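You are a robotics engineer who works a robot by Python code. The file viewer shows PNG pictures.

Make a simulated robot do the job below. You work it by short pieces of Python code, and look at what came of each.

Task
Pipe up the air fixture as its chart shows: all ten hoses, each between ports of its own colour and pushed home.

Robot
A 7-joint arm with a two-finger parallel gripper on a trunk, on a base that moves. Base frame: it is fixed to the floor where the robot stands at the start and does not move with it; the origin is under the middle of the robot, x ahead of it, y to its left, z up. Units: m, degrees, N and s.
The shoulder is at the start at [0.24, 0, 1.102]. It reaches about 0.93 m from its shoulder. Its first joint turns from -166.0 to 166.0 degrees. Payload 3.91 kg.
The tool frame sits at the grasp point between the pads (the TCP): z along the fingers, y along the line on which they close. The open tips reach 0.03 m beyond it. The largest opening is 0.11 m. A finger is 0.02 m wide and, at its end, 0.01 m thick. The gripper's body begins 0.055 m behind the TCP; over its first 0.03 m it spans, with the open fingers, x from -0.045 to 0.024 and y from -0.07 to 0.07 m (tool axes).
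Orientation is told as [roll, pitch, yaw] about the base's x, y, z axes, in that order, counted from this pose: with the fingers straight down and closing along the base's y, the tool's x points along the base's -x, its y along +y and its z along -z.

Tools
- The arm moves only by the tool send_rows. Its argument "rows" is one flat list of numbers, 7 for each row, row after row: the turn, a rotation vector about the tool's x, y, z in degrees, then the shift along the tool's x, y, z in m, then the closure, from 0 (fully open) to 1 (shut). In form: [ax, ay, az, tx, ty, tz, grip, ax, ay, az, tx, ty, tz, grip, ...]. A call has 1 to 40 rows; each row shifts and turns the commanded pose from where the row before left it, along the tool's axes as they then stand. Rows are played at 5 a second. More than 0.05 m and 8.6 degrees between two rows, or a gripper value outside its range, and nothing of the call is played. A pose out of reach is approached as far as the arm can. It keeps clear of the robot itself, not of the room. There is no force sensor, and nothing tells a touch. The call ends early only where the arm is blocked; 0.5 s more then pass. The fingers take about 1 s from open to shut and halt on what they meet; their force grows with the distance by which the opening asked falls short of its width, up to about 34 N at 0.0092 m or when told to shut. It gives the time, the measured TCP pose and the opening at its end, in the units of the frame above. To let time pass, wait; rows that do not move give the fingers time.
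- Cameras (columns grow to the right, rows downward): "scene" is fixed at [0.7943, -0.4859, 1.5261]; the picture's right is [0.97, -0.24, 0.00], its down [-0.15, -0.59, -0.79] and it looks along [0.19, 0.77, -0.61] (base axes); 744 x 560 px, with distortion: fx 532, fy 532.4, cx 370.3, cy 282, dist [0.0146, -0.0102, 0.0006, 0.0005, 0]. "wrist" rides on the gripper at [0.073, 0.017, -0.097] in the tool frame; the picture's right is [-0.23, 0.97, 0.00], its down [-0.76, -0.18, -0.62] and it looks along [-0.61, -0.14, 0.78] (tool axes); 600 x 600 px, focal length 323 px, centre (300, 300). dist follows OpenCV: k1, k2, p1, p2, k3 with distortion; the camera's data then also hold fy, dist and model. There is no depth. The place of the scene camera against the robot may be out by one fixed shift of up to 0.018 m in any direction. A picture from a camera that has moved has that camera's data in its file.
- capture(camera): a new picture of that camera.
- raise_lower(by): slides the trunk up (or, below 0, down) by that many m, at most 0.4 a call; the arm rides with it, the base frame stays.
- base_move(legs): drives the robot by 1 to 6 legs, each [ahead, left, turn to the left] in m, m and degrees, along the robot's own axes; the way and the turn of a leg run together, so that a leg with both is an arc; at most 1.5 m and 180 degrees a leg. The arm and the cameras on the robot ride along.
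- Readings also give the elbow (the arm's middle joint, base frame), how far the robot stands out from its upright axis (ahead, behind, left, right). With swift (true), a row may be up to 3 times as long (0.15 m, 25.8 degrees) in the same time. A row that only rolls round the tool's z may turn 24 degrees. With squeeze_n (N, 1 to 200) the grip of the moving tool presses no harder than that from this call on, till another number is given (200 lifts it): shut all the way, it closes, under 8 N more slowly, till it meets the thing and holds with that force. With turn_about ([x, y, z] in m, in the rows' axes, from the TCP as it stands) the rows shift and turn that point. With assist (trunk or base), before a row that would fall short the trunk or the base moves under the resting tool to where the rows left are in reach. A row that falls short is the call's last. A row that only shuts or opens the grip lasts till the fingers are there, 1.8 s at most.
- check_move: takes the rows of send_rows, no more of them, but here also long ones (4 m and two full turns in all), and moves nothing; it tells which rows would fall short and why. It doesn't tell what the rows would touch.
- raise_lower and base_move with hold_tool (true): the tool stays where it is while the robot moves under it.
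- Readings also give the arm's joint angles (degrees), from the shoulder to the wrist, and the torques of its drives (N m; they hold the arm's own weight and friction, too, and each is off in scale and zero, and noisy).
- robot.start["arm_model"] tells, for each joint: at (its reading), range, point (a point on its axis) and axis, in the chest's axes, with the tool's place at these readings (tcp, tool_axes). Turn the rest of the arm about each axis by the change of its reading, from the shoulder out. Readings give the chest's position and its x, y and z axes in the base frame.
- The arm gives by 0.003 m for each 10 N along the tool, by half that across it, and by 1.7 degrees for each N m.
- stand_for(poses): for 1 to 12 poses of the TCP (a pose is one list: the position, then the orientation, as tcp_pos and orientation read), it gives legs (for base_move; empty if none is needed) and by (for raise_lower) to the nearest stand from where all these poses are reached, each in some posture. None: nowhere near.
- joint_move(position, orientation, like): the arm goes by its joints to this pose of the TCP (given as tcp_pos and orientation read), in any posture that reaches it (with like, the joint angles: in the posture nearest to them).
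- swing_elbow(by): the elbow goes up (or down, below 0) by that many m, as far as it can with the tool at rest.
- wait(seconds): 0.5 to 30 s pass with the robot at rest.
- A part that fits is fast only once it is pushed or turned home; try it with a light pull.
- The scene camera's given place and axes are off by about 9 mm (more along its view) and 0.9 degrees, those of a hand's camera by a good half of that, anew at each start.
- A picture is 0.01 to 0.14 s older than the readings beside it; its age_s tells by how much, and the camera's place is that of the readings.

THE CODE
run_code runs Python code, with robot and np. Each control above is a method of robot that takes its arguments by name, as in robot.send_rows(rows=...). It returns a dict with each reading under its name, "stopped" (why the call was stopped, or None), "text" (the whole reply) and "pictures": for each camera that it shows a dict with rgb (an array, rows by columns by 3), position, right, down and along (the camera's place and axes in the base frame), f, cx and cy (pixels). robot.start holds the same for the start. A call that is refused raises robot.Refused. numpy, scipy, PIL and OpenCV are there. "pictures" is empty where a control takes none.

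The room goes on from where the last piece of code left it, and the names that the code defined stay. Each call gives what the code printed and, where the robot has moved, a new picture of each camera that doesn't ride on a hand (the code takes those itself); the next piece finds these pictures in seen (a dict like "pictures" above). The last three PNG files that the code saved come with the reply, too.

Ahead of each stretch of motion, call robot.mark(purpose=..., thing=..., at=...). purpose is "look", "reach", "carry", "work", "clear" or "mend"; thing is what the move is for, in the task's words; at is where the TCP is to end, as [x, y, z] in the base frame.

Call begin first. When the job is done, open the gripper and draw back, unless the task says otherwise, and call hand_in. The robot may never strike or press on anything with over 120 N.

Request:
begin()

```text
The code runs in /workdir/runs/start0.
time_s: 0.0
tcp_pos: [0.6459, -0.0938, 1.0722]
orientation: [0.0, 0.0, 0.1]
finger_gap: 0.1102
joint angles: [69.8, 96.5, -67.1, 113.9, -74.1, 107.9, -132.1]
joint torques: [0.08, 19.5, 6.73, -1.44, -0.25, -0.09, 0.09]
elbow: [0.3927, -0.3244, 1.1535]
trunk travel left (down, up): [-0.617, 0.065]
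robot x, y, heading: [-0.0004, 0.0001, -0.1]
stands out: [0.697, 0.34, 0.34, 0.391]
chest position: [0.14, -0.0005, 1.101]
chest axes: [[1.0, 0.0, 0.0], [0.0, 1.0, 0.0], [0.0, 0.0, 1.0]]
at 0 s; pictures: scene
```

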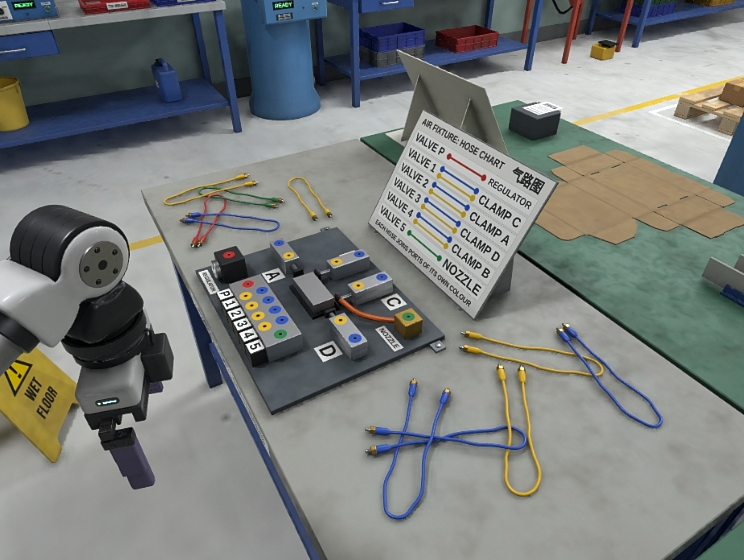

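```python
import json, cv2
from PIL import Image
s=robot.start
for k,v in s.items():
    if k!='pictures': print(k, v)
for k,p in s['pictures'].items():
    print(k,{a:b for a,b in p.items() if a!='rgb'})
print([m for m in dir(robot) if not m.startswith('_')])
im=s['pictures']['scene']['rgb']
def save(im,name,box=None,sc=1):
    I=Image.fromarray(im)
    if box: I=I.crop(box)
    if sc!=1: I=I.resize((int(I.width*sc),int(I.height*sc)),Image.LANCZOS)
    I.save(name)
save(im,'a.png',(180,200,460,420),4)
save(im,'b.png',(350,90,580,330),4)
r=robot.capture(camera='wrist')
print({a:b for a,b in r['pictures']['wrist'].items() if a!='rgb'})
save(r['pictures']['wrist']['rgb'],'c.png')
```

```text
stopped None
text time_s: 0.0
tcp_pos: [0.6459, -0.0938, 1.0722]
orientation: [0.0, 0.0, 0.1]
finger_gap: 0.1102
joint angles: [69.8, 96.5, -67.1, 113.9, -74.1, 107.9, -132.1]
joint torques: [0.08, 19.5, 6.73, -1.44, -0.25, -0.09, 0.09]
elbow: [0.3927, -0.3244, 1.1535]
trunk travel left (down, up): [-0.617, 0.065]
robot x, y, heading: [-0.0004, 0.0001, -0.1]
stands out: [0.697, 0.34, 0.34, 0.391]
chest position: [0.14, -0.0005, 1.101]
chest axes: [[1.0, 0.0, 0.0], [0.0, 1.0, 0.0], [0.0, 0.0, 1.0]]
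time_s 0.0
tcp_pos [0.6459, -0.0938, 1.0722]
orientation [0.0, 0.0, 0.1]
finger_gap 0.1102
joint angles [69.8, 96.5, -67.1, 113.9, -74.1, 107.9, -132.1]
joint torques [0.08, 19.5, 6.73, -1.44, -0.25, -0.09, 0.09]
elbow [0.3927, -0.3244, 1.1535]
trunk travel left (down, up) [-0.617, 0.065]
robot x, y, heading [-0.0004, 0.0001, -0.1]
stands out [0.697, 0.34, 0.34, 0.391]
chest position [0.14, -0.0005, 1.101]
chest axes [[1.0, 0.0, 0.0], [0.0, 1.0, 0.0], [0.0, 0.0, 1.0]]
arm_model {'at': [69.82, 96.51, -67.08, 113.92, -74.11, 107.91, -132.06], 'range': [[-164.0, 164.0], [-66.0, 124.0], [-147.0, 147.0], [2.0, 147.0], [-164.0, 164.0], [-115.0, 115.0], [-172.0, 172.0]], 'point': [[0.1, 0.0, 0.1], [0.1, 0.0, 0.0], [0.137, -0.1007, 0.0122], [0.2533, -0.3231, 0.0544], [0.35, -0.2666, 0.0991], [0.506, -0.0937, 0.1744], [0.506, -0.0937, 0.1044]], 'axis': [[0.0, 0.0, -1.0], [-0.9386, -0.3449, 0.0], [0.3427, -0.9326, 0.1133], [-0.4015, -0.0364, 0.9151], [0.6374, 0.7064, 0.3077], [-0.7425, 0.6699, 0.0], [0.0001, 0.0001, -1.0]], 'slides': [False, False, False, False, False, False, False], 'tcp': [0.506, -0.0937, -0.0306], 'tool_axes': [[-1.0, -0.0001, -0.0001], [-0.0001, 1.0, 0.0001], [0.0001, 0.0001, -1.0]]}
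scene {'position': array([ 0.7943, -0.4859,  1.5261]), 'right': array([ 0.9703, -0.2418,  0.    ]), 'down': array([-0.1481, -0.5944, -0.7904]), 'along': array([ 0.1911,  0.767 , -0.6126]), 'f': 532.0, 'cx': 370.3, 'cy': 282.0, 'fy': 532.4, 'dist': array([ 0.0146, -0.0102,  0.0006,  0.0005,  0.    ]), 'model': 'radial', 'age_s': 0.129}
wrist {'position': array([ 0.5728, -0.0778,  1.1696]), 'right': array([2.272e-01, 9.739e-01, 2.000e-04]), 'down': array([ 0.7619, -0.1779,  0.6227]), 'along': array([ 0.6064, -0.1414, -0.7825]), 'f': 322.9, 'cx': 300.0, 'cy': 300.0, 'age_s': 0.102}
['Refused', 'start']
{'position': array([ 0.5728, -0.0778,  1.1696]), 'right': array([2.272e-01, 9.739e-01, 2.000e-04]), 'down': array([ 0.7619, -0.1779,  0.6227]), 'along': array([ 0.6064, -0.1414, -0.7825]), 'f': 322.9, 'cx': 300.0, 'cy': 300.0, 'age_s': 0.102}
at 0 s; pictures: a.png, b.png, c.png
```

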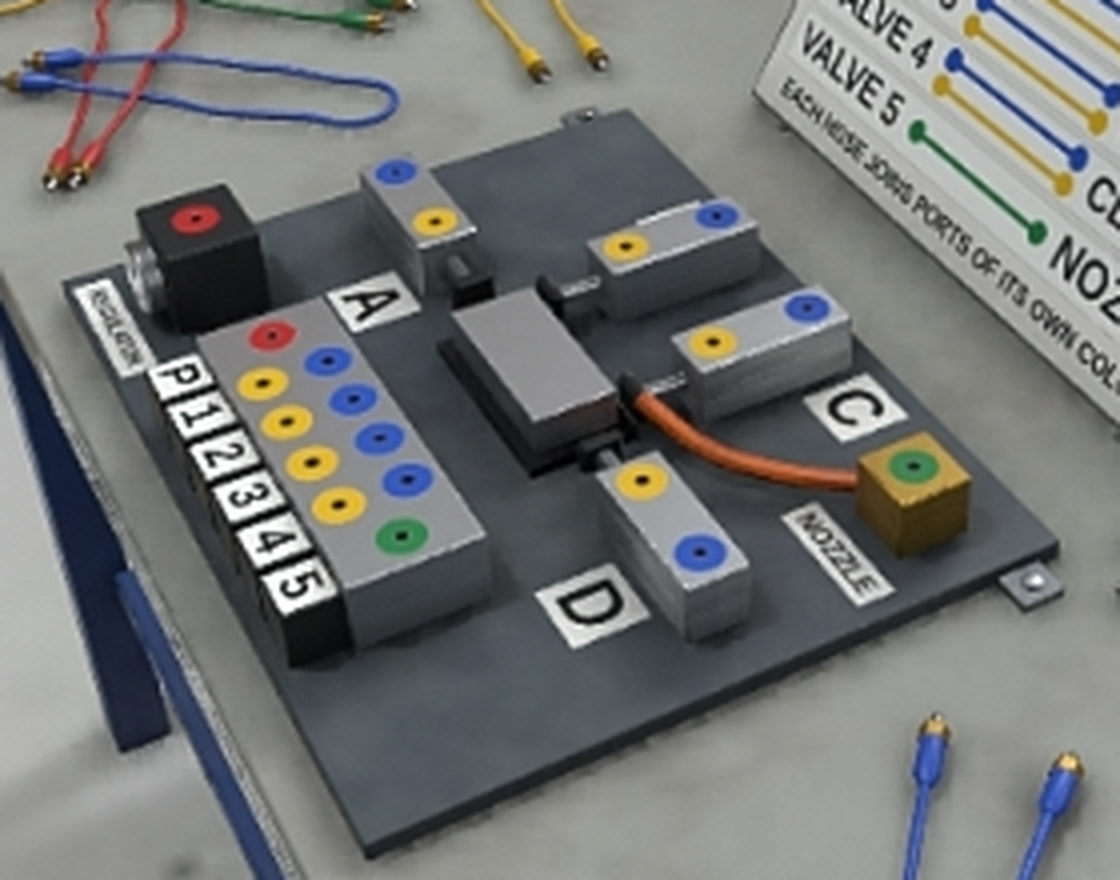

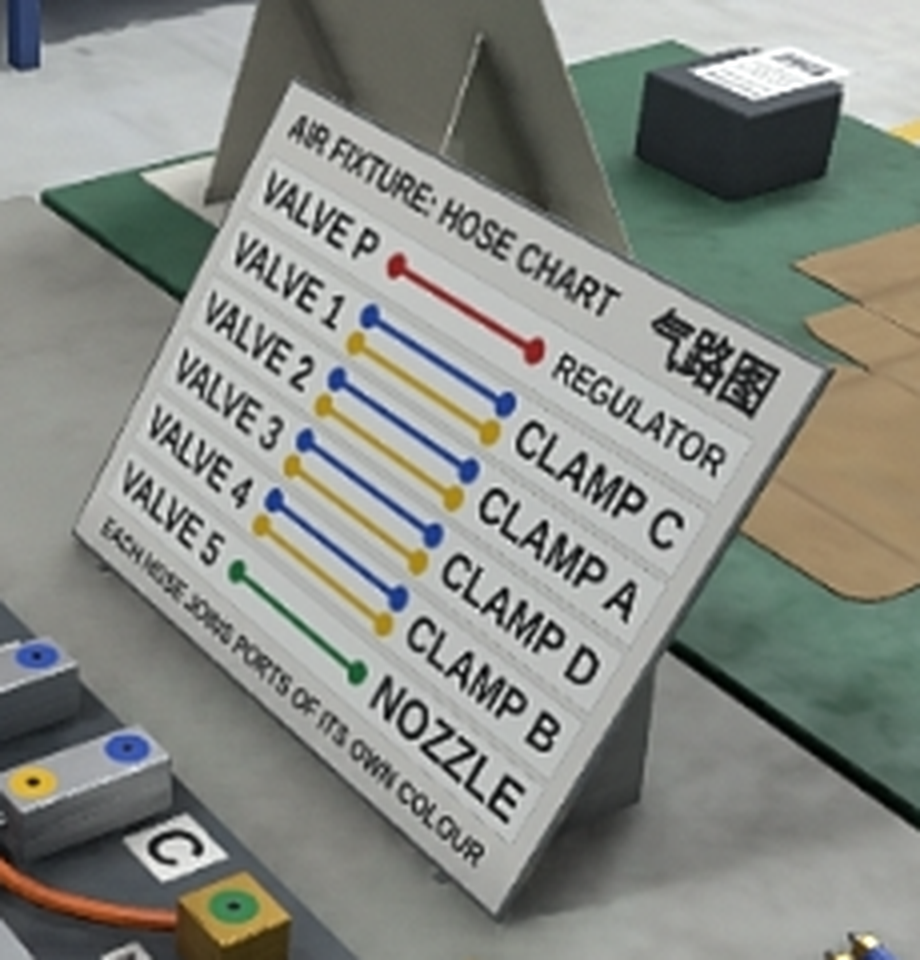

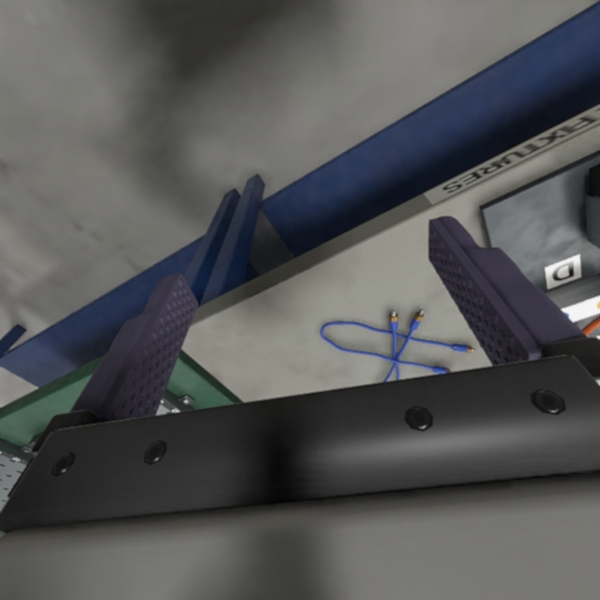

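```python
W0=r['pictures']['wrist']; S0=s['pictures']['scene']
save(im,'a.png',(150,160,350,260),6)
save(im,'b.png',(350,310,680,530),4)
save(W0['rgb'],'c.png',(300,140,600,400),4)
```

```text
at 0 s; pictures: a.png, b.png, c.png
```

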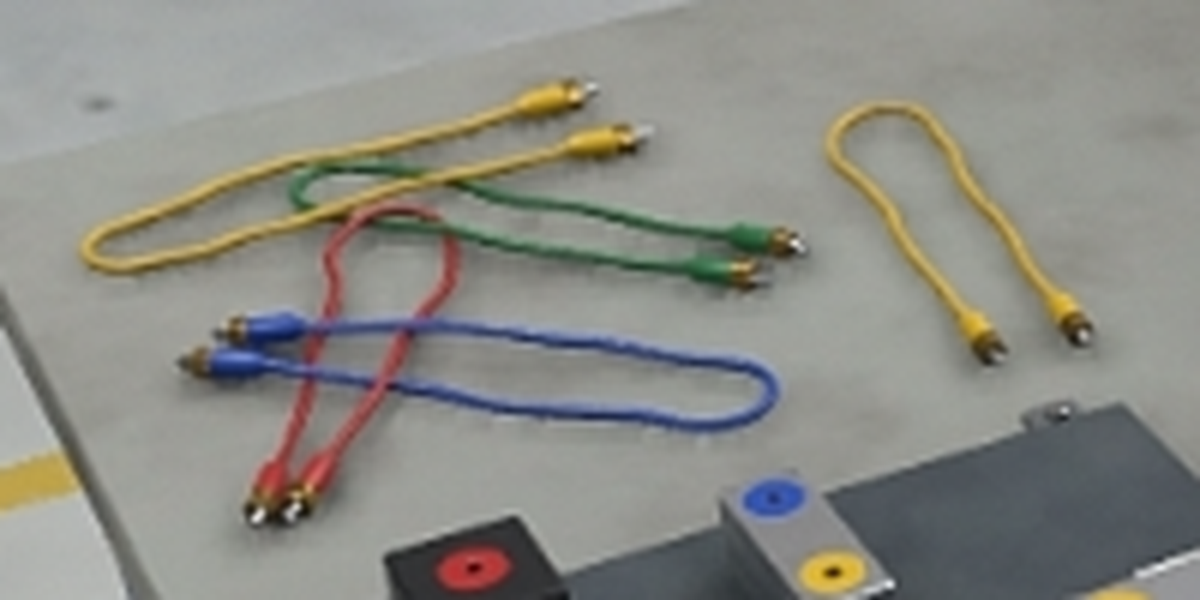

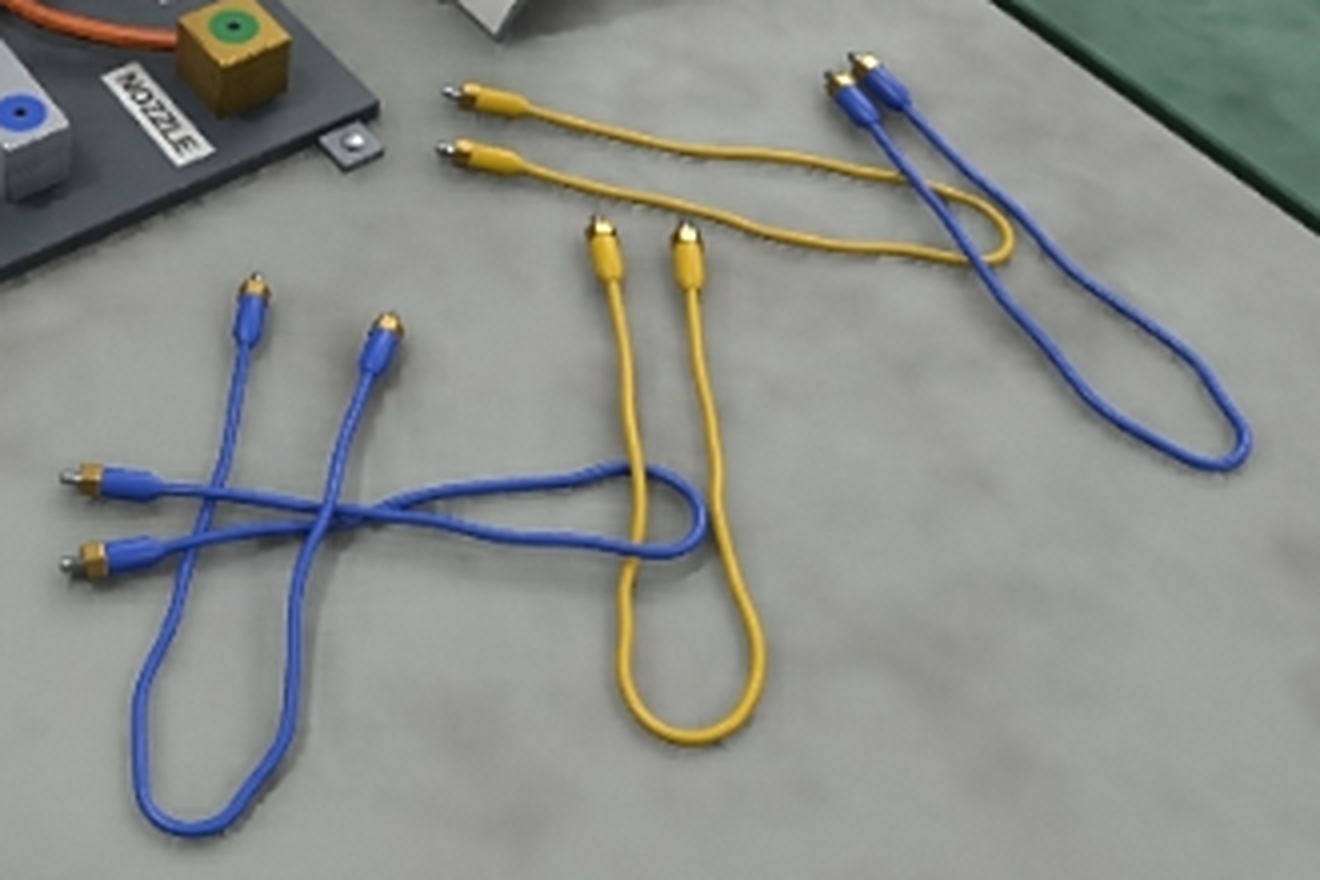

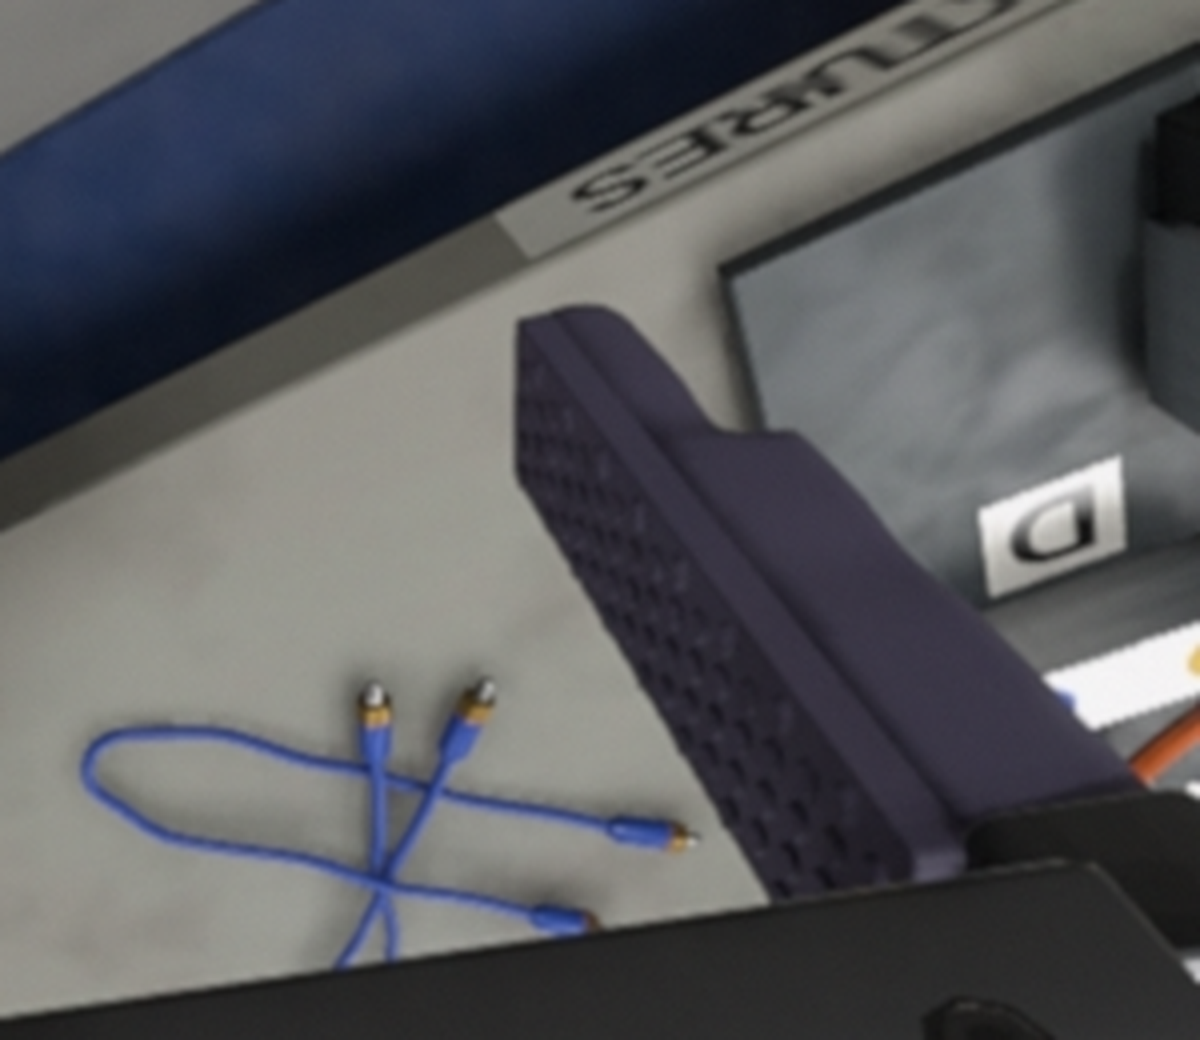

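```python
from scipy.spatial.transform import Rotation as Rot
from scipy.optimize import least_squares
np.set_printoptions(precision=4,suppress=True,linewidth=160)
def camR(c): return np.array([c['right'],c['down'],c['along']]).T
def Kof(c): return np.array([[c['f'],0,c['cx']],[0,c.get('fy',c['f']),c['cy']],[0,0,1.]])
def ray(c,uv):
    d=np.array(c.get('dist',np.zeros(5)),float)
    p=cv2.undistortPoints(np.array([[uv]],float),Kof(c),d)[0,0]
    v=camR(c)@np.array([p[0],p[1],1]); return v/np.linalg.norm(v)
def proj(c,P):
    P=np.atleast_2d(P); q=(P-c['position'])@camR(c)
    uv,_=cv2.projectPoints(q.reshape(-1,1,3),np.zeros(3),np.zeros(3),Kof(c),np.array(c.get('dist',np.zeros(5)),float))
    return uv.reshape(-1,2).squeeze()
def onz(c,uv,z):
    v=ray(c,uv); return c['position']+v*(z-c['position'][2])/v[2]
def tri(obs):
    A=np.zeros((3,3));b=np.zeros(3)
    for c,uv in obs:
        v=ray(c,uv);M=np.eye(3)-np.outer(v,v);A+=M;b+=M@c['position']
    P=np.linalg.solve(A,b)
    return P,[np.round(proj(c,P)-uv,1) for c,uv in obs]
cs=lambda x,y:(350+x/4-.5,310+y/4-.5)
cw=lambda x,y:(300+x/4-.5,140+y/4-.5)
ca=lambda x,y:(180+x/4-.5,200+y/4-.5)
for a,b in [(cs(92,561),cw(375,712)),(cs(90,480),cw(477,707)),(cs(254,292),cw(680,838)),(ca(367,850),cw(733,275)),(ca(592,604),cw(1053,527))]:
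    print(tri([(S0,a),(W0,b)]))
```

```text
(array([ 0.9145, -0.0127,  0.8155]), [array([-0.8,  2.9]), array([2.5, 1.7])])
(array([0.9233, 0.025 , 0.8129]), [array([-0.7,  3. ]), array([2.9, 1.8])])
(array([1.0191, 0.1068, 0.8088]), [array([-0.2,  2.7]), array([2.8, 1.5])])
(array([0.7696, 0.0986, 0.8129]), [array([-1. ,  3.2]), array([4.4, 2.2])])
(array([0.8865, 0.2147, 0.8123]), [array([-0.1,  3.5]), array([5.6, 2. ])])
at 0 s; pictures: none, as the robot has not moved
```

```python
def topview(c,z,x0,x1,y0,y1,res=0.001,grid=0.1):
    # picture: up = +x , left = +y
    xs=np.arange(x1,x0,-res); ys=np.arange(y1,y0,-res)
    X,Y=np.meshgrid(xs,ys,indexing='ij')
    P=np.stack([X,Y,np.full_like(X,z)],-1).reshape(-1,3)
    q=(P-c['position'])@camR(c)
    x=q[:,0]/q[:,2];y=q[:,1]/q[:,2]
    k1,k2,p1,p2,k3=c.get('dist',np.zeros(5))
    r2=x*x+y*y;f=1+k1*r2+k2*r2*r2
    xd=x*f+2*p1*x*y+p2*(r2+2*x*x); yd=y*f+p1*(r2+2*y*y)+2*p2*x*y
    u=(c['f']*xd+c['cx']).reshape(X.shape).astype(np.float32); v=(c.get('fy',c['f'])*yd+c['cy']).reshape(X.shape).astype(np.float32)
    u[(q[:,2]<=0).reshape(X.shape)]=-10
    o=cv2.remap(c['rgb'],u,v,cv2.INTER_CUBIC).copy()
    if grid:
        for gx in np.arange(np.ceil(x0/grid)*grid,x1,grid):
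            i=int((x1-gx)/res); cv2.line(o,(0,i),(12,i),(255,255,255),1); cv2.putText(o,'%.2f'%gx,(14,i+4),0,0.4,(255,255,0),1)
            for gy in np.arange(np.ceil(y0/grid)*grid,y1,grid):
                j=int((y1-gy)/res); cv2.drawMarker(o,(j,i),(255,255,255),cv2.MARKER_CROSS,6,1)
        for gy in np.arange(np.ceil(y0/grid)*grid,y1,grid):
            j=int((y1-gy)/res); cv2.putText(o,'%.2f'%gy,(j-14,12),0,0.4,(255,255,0),1)
    return o
save(topview(S0,0.81,0.55,1.6,-0.4,1.3,0.0012),'a.png')
ports_px={'P':(272,336),'1b':(328,361),'2b':(353,399),'3b':(380,438),'4b':(408,480),'1y':(262,384),'2y':(287,422),'3y':(312,463),'4y':(339,505),'5':(401,537),'R':(196,218),'Ab':(396,172),'Ay':(435,222),'By':(626,246),'Bb':(716,215),'Cy':(712,342),'Cb':(807,308),'Dy':(642,481),'Db':(700,552),'N':(913,466)}
for k,v in ports_px.items(): print(k,onz(S0,ca(*v),0.85))
```

```text
P [0.7578 0.4171 0.85  ]
1b [0.7841 0.3892 0.85  ]
2b [0.7936 0.3557 0.85  ]
3b [0.8035 0.3225 0.85  ]
4b [0.8133 0.2886 0.85  ]
1y [0.7504 0.3786 0.85  ]
2y [0.7605 0.3457 0.85  ]
3y [0.77  0.312 0.85 ]
4y [0.7799 0.2789 0.85  ]
5 [0.8057 0.2501 0.85  ]
R [0.7237 0.5355 0.85  ]
Ab [0.8366 0.555  0.85  ]
Ay [0.8521 0.4995 0.85  ]
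By [0.9506 0.4514 0.85  ]
Bb [1.005  0.4685 0.85  ]
Cy [0.9772 0.3572 0.85  ]
Cb [1.0321 0.3733 0.85  ]
Dy [0.921 0.261 0.85 ]
Db [0.9372 0.207  0.85  ]
N [1.0491 0.2401 0.85  ]
at 0 s; pictures: a.png
```

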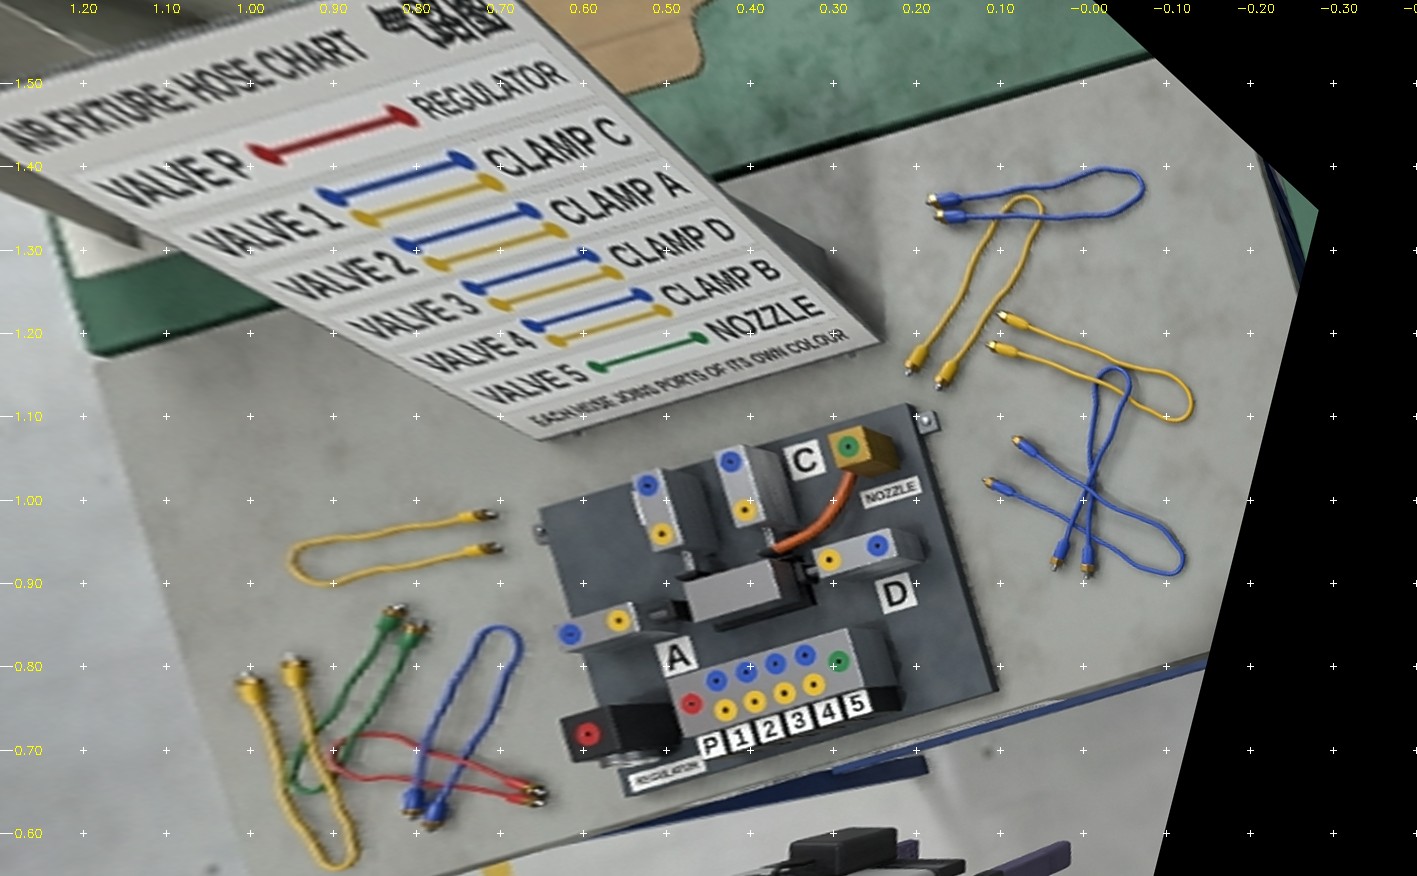

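```python
import os
print(os.cpu_count())
AM=s['arm_model']
Q0=np.radians(AM['at']); QR=np.radians(AM['range']); JP=np.array(AM['point']); JA=np.array(AM['axis']); JA/=np.linalg.norm(JA,axis=1)[:,None]
T0=np.array(AM['tcp']); R0=Rot.from_matrix(np.array(AM['tool_axes']).T).as_matrix()
def rod(a,t):
    K=np.array([[0,-a[2],a[1]],[a[2],0,-a[0]],[-a[1],a[0],0]]); return np.eye(3)+np.sin(t)*K+(1-np.cos(t))*K@K
def fk(q):
    R=np.eye(3);t=np.zeros(3);pts=[];axs=[]
    for i in range(7):
        p=R@JP[i]+t;a=R@JA[i];pts.append(p);axs.append(a)
        D=rod(a,q[i]-Q0[i]);R=D@R;t=D@(t-p)+p
    return R@T0+t,R@R0,np.array(pts),np.array(axs)
print(fk(np.zeros(7)))
RD=np.diag([-1.,1,-1])
def ori2R(o): return Rot.from_euler('xyz',o,degrees=True).as_matrix()@RD
def R2ori(R): return Rot.from_matrix(R@RD).as_euler('xyz',degrees=True)
p=np.array(s['tcp_pos']);R=ori2R(s['orientation'])
o=cv2.resize(im[190:510,0:220],None,fx=3.5,fy=3.5,interpolation=cv2.INTER_CUBIC)
def dr(P,col):
    u=(proj(S0,P)-[0,190]+.5)*3.5
    cv2.polylines(o,[np.int32(u)],True,col,1)
t=np.linspace(0,2*np.pi,40)
for z,rr in [(-0.135,0.05),(-0.205,0.05)]:
    dr(p+np.c_[rr*np.cos(t),rr*np.sin(t),z+0*t]@R.T,(255,0,0))
for z in(-0.055,-0.085): dr(p+np.array([[-.045,-.07,z],[-.045,.07,z],[.024,.07,z],[.024,-.07,z]])@R.T,(0,255,0))
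for y in(-.055,.055): dr(p+np.array([[-.01,y,.03],[.01,y,.03],[.01,y,-.04],[-.01,y,-.04]])@R.T,(255,255,0))
dr(p+(np.c_[.003*np.cos(t),.003*np.sin(t),0*t]+[0.073,0.017,-0.097])@R.T,(255,0,255))
save(o,'a.png')
```

```text
2
(array([ 0.0999, -0.    , -0.9251]), array([[-1.    , -0.0001,  0.    ],
       [-0.0001,  1.    ,  0.    ],
       [-0.    ,  0.    , -1.    ]]), array([[ 0.1   ,  0.    ,  0.1   ],
       [ 0.1   ,  0.    ,  0.    ],
       [ 0.1   , -0.    , -0.108 ],
       [ 0.1352, -0.    , -0.36  ],
       [ 0.0999, -0.    , -0.4753],
       [ 0.0999, -0.    , -0.7201],
       [ 0.0999, -0.    , -0.7901]]), array([[ 0.    ,  0.    , -1.    ],
       [-0.0001, -1.    ,  0.    ],
       [-0.0001,  0.    , -1.    ],
       [-0.    , -1.    , -0.    ],
       [-0.    ,  0.0001, -1.    ],
       [ 0.    , -1.    , -0.    ],
       [ 0.    ,  0.    , -1.    ]]))
at 0 s; pictures: a.png
```

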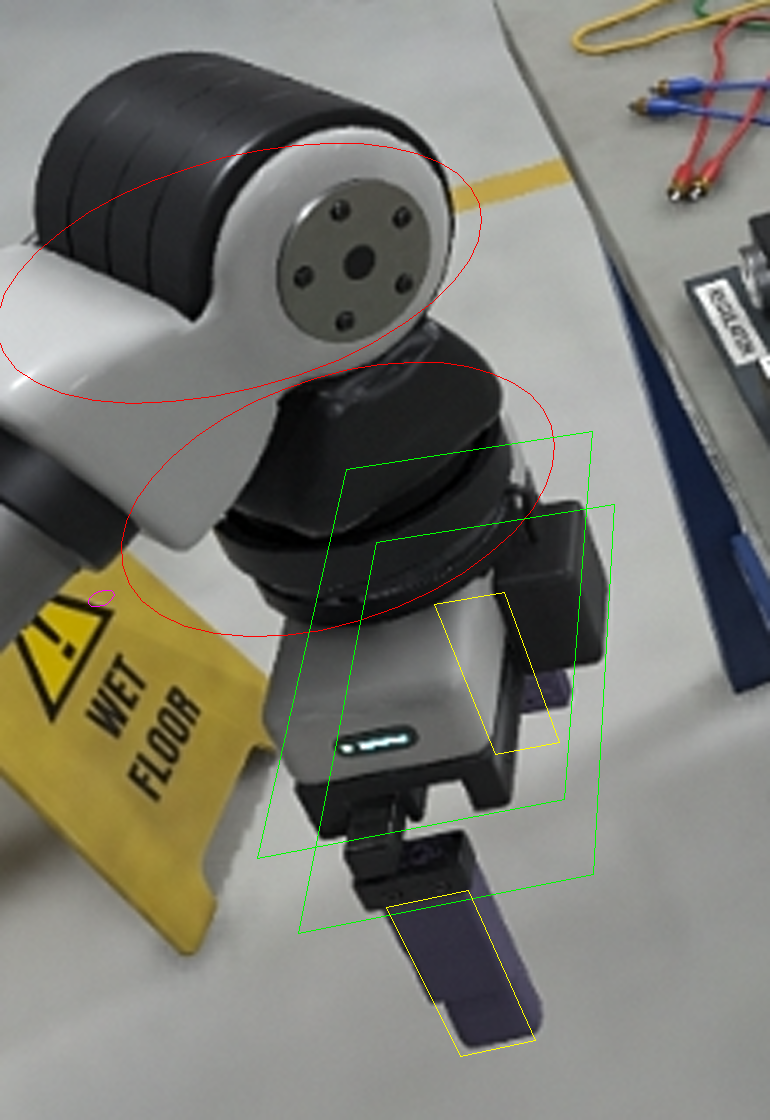

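```python
E0=np.array([0.0353,0,-0.36]);WW=np.array([0,0,-0.72])
def Rz(a): c,s_=np.cos(a),np.sin(a); return np.array([[c,-s_,0],[s_,c,0],[0,0,1]])
def Ry(a): c,s_=np.cos(a),np.sin(a); return np.array([[c,0,s_],[0,1,0],[-s_,0,c]])
def zyz(M):
    b=np.arccos(np.clip(M[:,2,2],-1,1));a=np.arctan2(M[:,1,2],M[:,0,2]);c=np.arctan2(M[:,2,1],-M[:,2,0])
    w=lambda x:(x+np.pi)%(2*np.pi)-np.pi
    return [np.c_[-a,-b,-c],np.c_[w(-a+np.pi),b,w(-c+np.pi)]]
_q4=np.radians(np.linspace(11.3,147,400));_d4=np.array([np.linalg.norm(E0+Ry(-a)@(WW-E0)) for a in _q4])
PSI=np.radians(np.arange(-180,180,5.))
def ik_all(p,R,base,zs=1.102,psi=PSI):
    # base=(x,y,heading deg); returns q (deg) and elbow (world)
    Rb=Rz(np.radians(base[2]));S=np.array([base[0],base[1],zs])+Rb@[0.24,0,0]
    w=Rb.T@(p-0.205*R[:,2]-S);Rt=Rb.T@R@RD;d=np.linalg.norm(w)
    if d>_d4[0] or d<_d4[-1]: return np.zeros((0,7)),np.zeros((0,3))
    q4=np.interp(-d,-_d4,_q4);w3=E0+Ry(-q4)@(WW-E0)
    n=w/d;dn=np.array([0,0,-1.]);e=dn-n*(n@dn);e/=np.linalg.norm(e)
    n3=w3/np.linalg.norm(w3);e3=E0-n3*(n3@E0);e3/=np.linalg.norm(e3)
    Rref=np.c_[n,e,np.cross(n,e)]@np.c_[n3,e3,np.cross(n3,e3)].T
    M=Rot.from_rotvec(np.outer(psi,n)).as_matrix()@Rref
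    Mw=np.transpose(M@Ry(-q4),(0,2,1))@Rt
    el=S+(M@E0)@Rb.T
    Q=[];EL=[]
    for a in zyz(M):
        for b in zyz(Mw):
            Q.append(np.c_[a,np.full(len(psi),q4),b]);EL.append(el)
    Q=np.degrees(np.vstack(Q));EL=np.vstack(EL)
    ok=np.all((Q>=np.degrees(QR[:,0]))&(Q<=np.degrees(QR[:,1])),1)
    return Q[ok],EL[ok]
def margin(Q): return np.minimum(Q-np.degrees(QR[:,0]),np.degrees(QR[:,1])-Q).min(-1)
Q,EL=ik_all(p,R,(0,0,0));i=np.argmin(abs(Q-AM['at']).sum(1));print(Q[i],EL[i])
FA=np.radians(16.3);U=np.array([np.cos(FA),np.sin(FA),0]);V=np.array([-np.sin(FA),np.cos(FA),0]);Z=np.array([0,0,1.])
def F(u,v,z): return u*U+v*V+z*Z
def uv_(P): return np.array([P@U,P@V,P[2]])
def hd(az): a=np.radians(az)+FA; return np.array([np.cos(a),np.sin(a),0])
def Rpick(az,th):
    a=hd(az);t=np.radians(th);z=a*np.cos(t)-Z*np.sin(t);x=a*np.sin(t)+Z*np.cos(t);return np.c_[x,np.cross(z,x),z]
def Rins(az,th):
    d=hd(az);t=np.radians(th);z=-Z*np.cos(t)+d*np.sin(t);x=-Z*np.sin(t)-d*np.cos(t);return np.c_[x,np.cross(z,x),z]
def B(u,v,h=0): P=F(u,v,0);return (P[0],P[1],np.degrees(FA)+h)
def best(p,R,base,zs):
    Q,EL=ik_all(p,R,base,zs)
    ok=EL[:,2]>0.98
    if not ok.any(): return None
    Q=Q[ok];EL=EL[ok];out=[]
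    for sd in(1,-1):
      for sw in (1,-1):
        m=(np.sign(Q[:,2])==-sd)&(np.sign(Q[:,5])==sw)
        if m.any():
            i=np.argmax(np.where(m,margin(Q),-99));out.append((int(margin(Q[i])),np.round(Q[i]).astype(int).tolist(),round(EL[i,2],2)))
    return out
for az in range(-180,180,45): print('pick',az,best(F(1.0,-0.25,0.83),Rpick(az,35),B(0.33,-0.1),1.16))
for az in range(-180,180,45): print('ins',az,best(F(1.0,0.05,0.89),Rins(az,35),B(0.33,-0.1),1.16))
```

```text
[  70.5477   98.2876  -68.1227  113.8807  -72.9815  106.1891 -132.7246] [ 0.3889 -0.3232  1.1669]
pick -180 [(5, [39, 90, -129, 63, -55, 109, -165], np.float64(1.14)), (9, [36, 94, -138, 63, 133, -105, 11], np.float64(1.16)), (15, [-11, 90, 129, 63, 33, 99, 144], np.float64(1.14)), (15, [-11, 90, 129, 63, -147, -99, -36], np.float64(1.14))]
pick -135 [(4, [138, -61, -90, 82, 64, 91, 95], np.float64(0.99)), (11, [34, 97, -134, 82, 102, -103, -4], np.float64(1.18)), (37, [-39, 77, 108, 82, 44, 78, 105], np.float64(1.07)), (32, [-41, 71, 101, 82, -128, -83, -80], np.float64(1.04))]
pick -90 [(11, [42, 96, -129, 108, -117, 103, 161], np.float64(1.18)), (15, [40, 99, -132, 108, 66, -100, -17], np.float64(1.19)), (38, [-63, 63, 104, 108, 74, 49, 60], np.float64(0.99)), (38, [-63, 63, 104, 108, -106, -49, -120], np.float64(0.99))]
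pick -45 [(7, [51, 103, -139, 128, -155, 85, 146], np.float64(1.22)), (18, [66, 87, -127, 128, 14, -93, -55], np.float64(1.12)), (8, [-69, 64, 117, 128, 156, 38, -36], np.float64(0.99)), (18, [-69, 64, 117, 128, -24, -38, 144], np.float64(0.99))]
pick 0 [(3, [72, 106, -143, 130, 160, 47, 129], np.float64(1.23)), (17, [88, 91, -130, 130, -7, -41, -83], np.float64(1.14)), (3, [-12, 106, 143, 130, 160, 81, -146], np.float64(1.23)), (17, [-47, 64, 119, 130, 3, -89, 87], np.float64(0.99))]
pick 45 [(35, [101, 71, -111, 112, -73, 35, -55], np.float64(1.03)), (35, [101, 71, -111, 112, 107, -35, 125], np.float64(1.03)), (12, [-5, 96, 129, 112, 122, 102, -158], np.float64(1.18)), (14, [-3, 99, 132, 112, -61, -98, 19], np.float64(1.2))]
pick 90 [(40, [81, 74, -105, 86, -48, 74, -98], np.float64(1.05)), (36, [82, 71, -102, 86, 128, -77, 84], np.float64(1.04)), (5, [-96, -61, 89, 86, -64, 85, -91], np.float64(0.98)), (12, [5, 98, 134, 86, -98, -102, 6], np.float64(1.18))]
pick 135 [(17, [54, 88, -125, 64, -34, 97, -138], np.float64(1.13)), (17, [54, 88, -125, 64, 146, -97, 42], np.float64(1.13)), (3, [0, 91, 129, 64, 59, 109, 169], np.float64(1.14)), (9, [4, 94, 138, 64, -129, -105, -8], np.float64(1.16))]
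ins -180 [(25, [25, 96, -112, 85, -53, 89, 53], np.float64(1.18)), (25, [25, 96, -112, 85, 127, -89, -127], np.float64(1.18)), (20, [-52, 102, 119, 85, 59, 94, -23], np.float64(1.22)), (16, [-54, 99, 116, 85, -117, -97, 155], np.float64(1.2))]
ins -135 [(19, [13, 102, -119, 87, -62, 95, 19], np.float64(1.22)), (13, [16, 96, -112, 87, 111, -101, -158], np.float64(1.18)), (28, [-65, 96, 112, 87, 51, 86, -57], np.float64(1.18)), (28, [-65, 96, 112, 87, -129, -86, 123], np.float64(1.18))]
ins -90 [(19, [11, 104, -119, 100, -84, 95, -7], np.float64(1.23)), (6, [98, -60, -101, 100, -96, -95, 73], np.float64(0.98)), (41, [-82, 83, 99, 100, 64, 73, -101], np.float64(1.11)), (41, [-82, 83, 99, 100, -116, -73, 79], np.float64(1.11))]
ins -45 [(20, [21, 99, -112, 118, -113, 94, -35], np.float64(1.21)), (20, [21, 99, -112, 118, 67, -94, 145], np.float64(1.21)), (20, [-89, 99, 112, 118, 74, 33, -151], np.float64(1.21)), (28, [-96, 62, 90, 118, -80, -72, 27], np.float64(0.99))]
ins 0 [(15, [33, 105, -116, 131, -133, 70, -68], np.float64(1.24)), (15, [33, 105, -116, 131, 47, -70, 112], np.float64(1.24)), (15, [-96, 61, 96, 131, 135, 75, 147], np.float64(0.98)), (15, [-96, 61, 96, 131, -45, -75, -33], np.float64(0.98))]
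ins 45 [(16, [47, 105, -116, 130, -130, 37, -120], np.float64(1.24)), (16, [47, 105, -116, 130, 50, -37, 60], np.float64(1.24)), (16, [-79, 74, 101, 130, 144, 96, 85], np.float64(1.06)), (16, [-79, 74, 101, 130, -36, -96, -95], np.float64(1.06))]
ins 90 [(28, [52, 91, -107, 116, -75, 44, 143], np.float64(1.16)), (31, [52, 91, -107, 116, 105, -44, -37], np.float64(1.16)), (20, [-56, 103, 115, 116, 107, 92, 30], np.float64(1.23)), (20, [-56, 103, 115, 116, -73, -92, -150], np.float64(1.23))]
ins 135 [(37, [42, 83, -98, 98, -63, 77, 95], np.float64(1.11)), (37, [42, 83, -98, 98, 117, -77, -85], np.float64(1.11)), (19, [-50, 104, 119, 98, 80, 95, 3], np.float64(1.23)), (5, [-139, -60, 102, 98, 96, -99, -78], np.float64(0.99))]
at 0 s; pictures: none, as the robot has not moved
```

```python
for n,px,z in [('signfoot',(55,461),0),('signfoot2',(78,404),0),('sign edge',(0,403),0.25),('leg',(215,386),0),('edge far',(142,191),0.805),('edge',(200,310),0.805),('edge near',(314,559),0.805),('right end',(744,490),0.805),('right end2',(699,559),0.805),('back',(744,411),0.805),('chartL',(369,224),0.805),('chartR',(474,319),0.805),('plate',(272,413),0.815),('plate',(444,336),0.815),('plate',(337,227),0.815),('plate',(196,270),0.815)]:
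    P=onz(S0,px,z);print(n,P,uv_(P))
for px in [(424,110),(557,182)]:
    v=ray(S0,px)
    print([uv_(onz(S0,px,z)) for z in(1.0,1.05,1.1)])
save(im,'a.png',(0,300,260,560),3)
save(W0['rgb'],'b.png',None,1.5)
```

```text
signfoot [0.0439 0.7513 0.    ] [0.253  0.7087 0.    ]
signfoot2 [0.0743 0.9842 0.    ] [0.3476 0.9238 0.    ]
sign edge [-0.0363  0.8049  0.25  ] [0.191  0.7828 0.25  ]
leg [0.5542 0.9504 0.    ] [0.7987 0.7567 0.    ]
edge far [0.4935 0.9815 0.805 ] [0.7491 0.8036 0.805 ]
edge [0.6543 0.4106 0.805 ] [0.7433 0.2104 0.805 ]
edge near [ 0.8027 -0.1441  0.805 ] [ 0.73   -0.3636  0.805 ]
right end [ 1.4303 -0.1974  0.805 ] [ 1.3174 -0.5909  0.805 ]
right end2 [ 1.2958 -0.2658  0.805 ] [ 1.1691 -0.6188  0.805 ]
back [ 1.5424 -0.077   0.805 ] [ 1.4588 -0.5068  0.805 ]
chartL [1.0749 0.6541 0.805 ] [1.2153 0.3261 0.805 ]
chartR [1.1938 0.2473 0.805 ] [ 1.2152 -0.0977  0.805 ]
plate [0.7728 0.1008 0.815 ] [ 0.77   -0.1202  0.815 ]
plate [1.113  0.2053 0.815 ] [ 1.1258 -0.1153  0.815 ]
plate [0.9894 0.6439 0.815 ] [1.1303 0.3403 0.815 ]
plate [0.647  0.5418 0.815 ] [0.7731 0.3384 0.815 ]
[array([1.4874, 0.4915, 1.    ]), array([1.4056, 0.3793, 1.05  ]), array([1.3237, 0.2671, 1.1   ])]
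[array([ 1.4858, -0.0038,  1.    ]), array([ 1.4041, -0.0689,  1.05  ]), array([ 1.3223, -0.1341,  1.1   ])]
at 0 s; pictures: a.png, b.png
```

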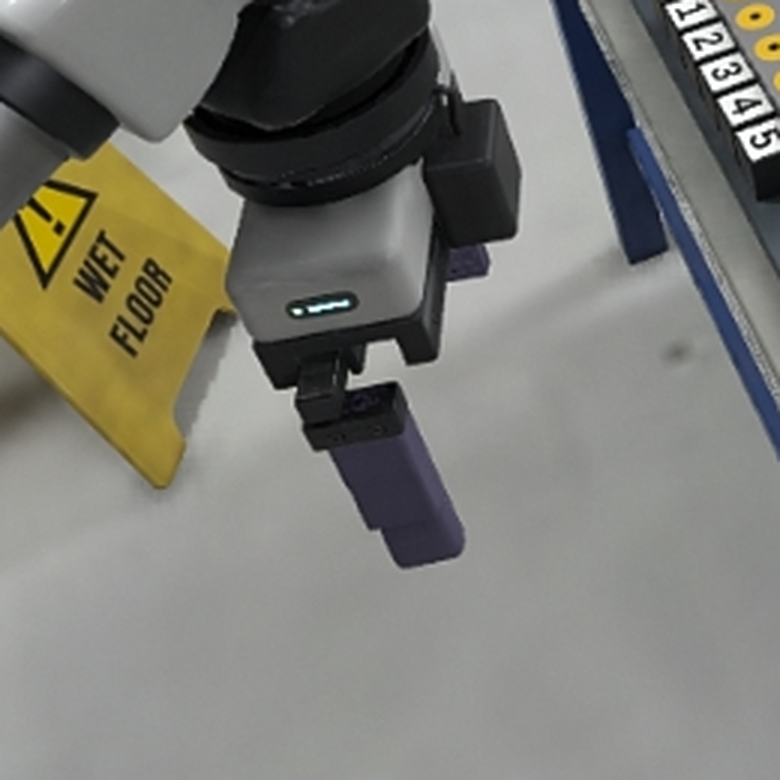

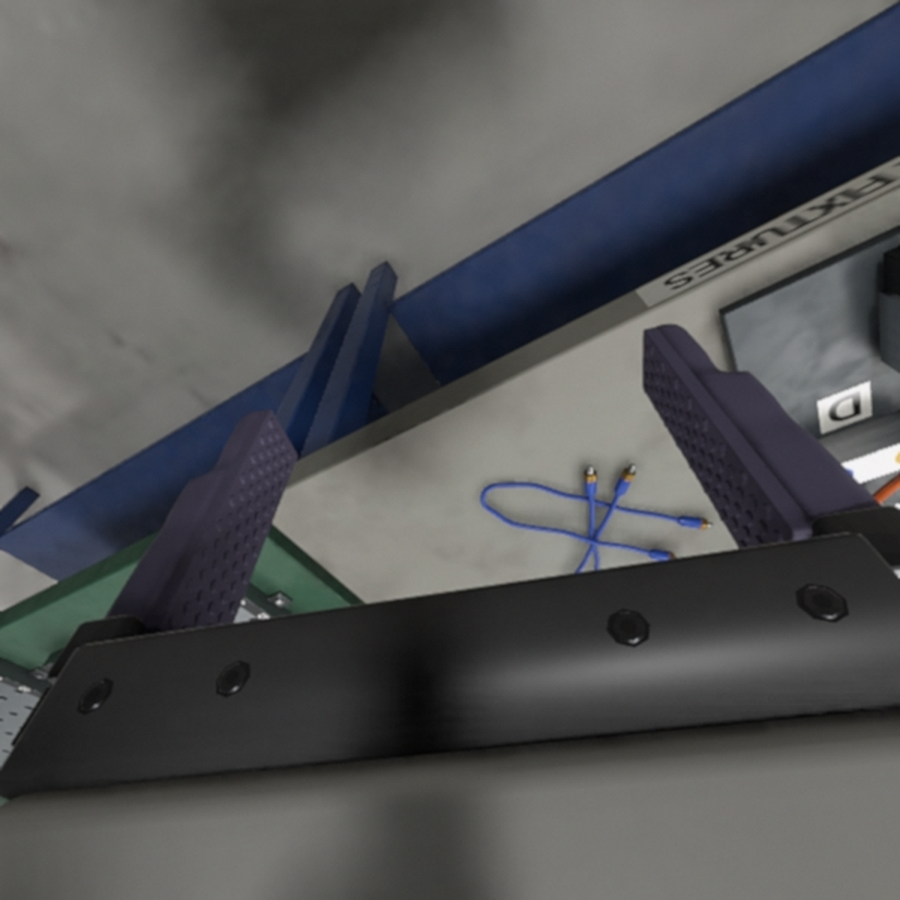

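```python
ST={'r':s}
PICS=[]
def upd(r):
    ST['r']=r; return r
def pose(r=None):
    r=r or ST['r']; return np.array(r['tcp_pos'],float),ori2R(r['orientation'])
def show(r=None):
    r=r or ST['r']; p,R=pose(r)
    print('t',r['time_s'],'uvz',uv_(p),'ori',r['orientation'],'gap',r['finger_gap'],'q',r['joint angles'],'elbow',uv_(np.array(r['elbow'])),'base',r['robot x, y, heading'],'chest z',r['chest position'][2],'stopped',r['stopped'])
def snap(tag,cam='wrist'):
    r=robot.capture(camera=cam);c=dict(r['pictures'][cam]);c['tag']=tag;c['cam']=cam
    rr=r if 'tcp_pos' in r else ST['r']
    c['p'],c['R']=pose(rr);c['gap']=rr['finger_gap'];c['base']=rr['robot x, y, heading'];PICS.append(c)
    Image.fromarray(c['rgb']).save('/tmp/pic_%03d_%s.png'%(len(PICS)-1,tag))
    return c
def leg_to(b):
    x,y,h=ST['r']['robot x, y, heading'];d=Rz(-np.radians(h))[:2,:2]@(np.array(b[:2])-[x,y]);f=np.radians(b[2]-h)
    if abs(f)>1e-4: d=np.linalg.solve(np.array([[np.sin(f),np.cos(f)-1],[1-np.cos(f),np.sin(f)]])/f,d)
    return [float(d[0]),float(d[1]),float(np.degrees(f))]
W0=snap('start');S0=snap('start','scene')
b=B(0.32,-0.12);print(b,leg_to(b))
robot.mark(purpose='reach',thing='blue hose',at=[float(x) for x in F(0.966,-0.214,1.072)])
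r=upd(robot.base_move(legs=[leg_to(b)]));print(r['text'])
W1=snap('stand');S1=snap('stand','scene');save(W1['rgb'],'a.png',None,1.5)
```

```text
(np.float64(0.3408176985025544), np.float64(-0.025363288182370325), np.float64(16.3)) [0.3353694795425605, -0.07353803497510772, 16.400000000000002]
time_s: 2.5
tcp_pos: [0.99, 0.0692, 1.071]
orientation: [0.0, -0.1, 16.4]
finger_gap: 0.1102
joint angles: [69.8, 96.5, -67.1, 113.9, -74.1, 107.9, -132.1]
joint torques: [0.06, 18.99, 6.74, -1.35, -0.23, -0.08, 0.09]
elbow: [0.8123, -0.2219, 1.1586]
trunk travel left (down, up): [-0.617, 0.065]
robot x, y, heading: [0.3408, -0.0253, 16.6]
stands out: [0.697, 0.34, 0.34, 0.391]
chest position: [0.4778, 0.016, 1.1025]
chest axes: [[0.9591, 0.2831, -0.0002], [-0.2831, 0.9591, 0.0], [0.0002, 0.0, 1.0]]
at 3 s; pictures: scene, pic_002_stand.png, pic_003_stand.png, a.png
```

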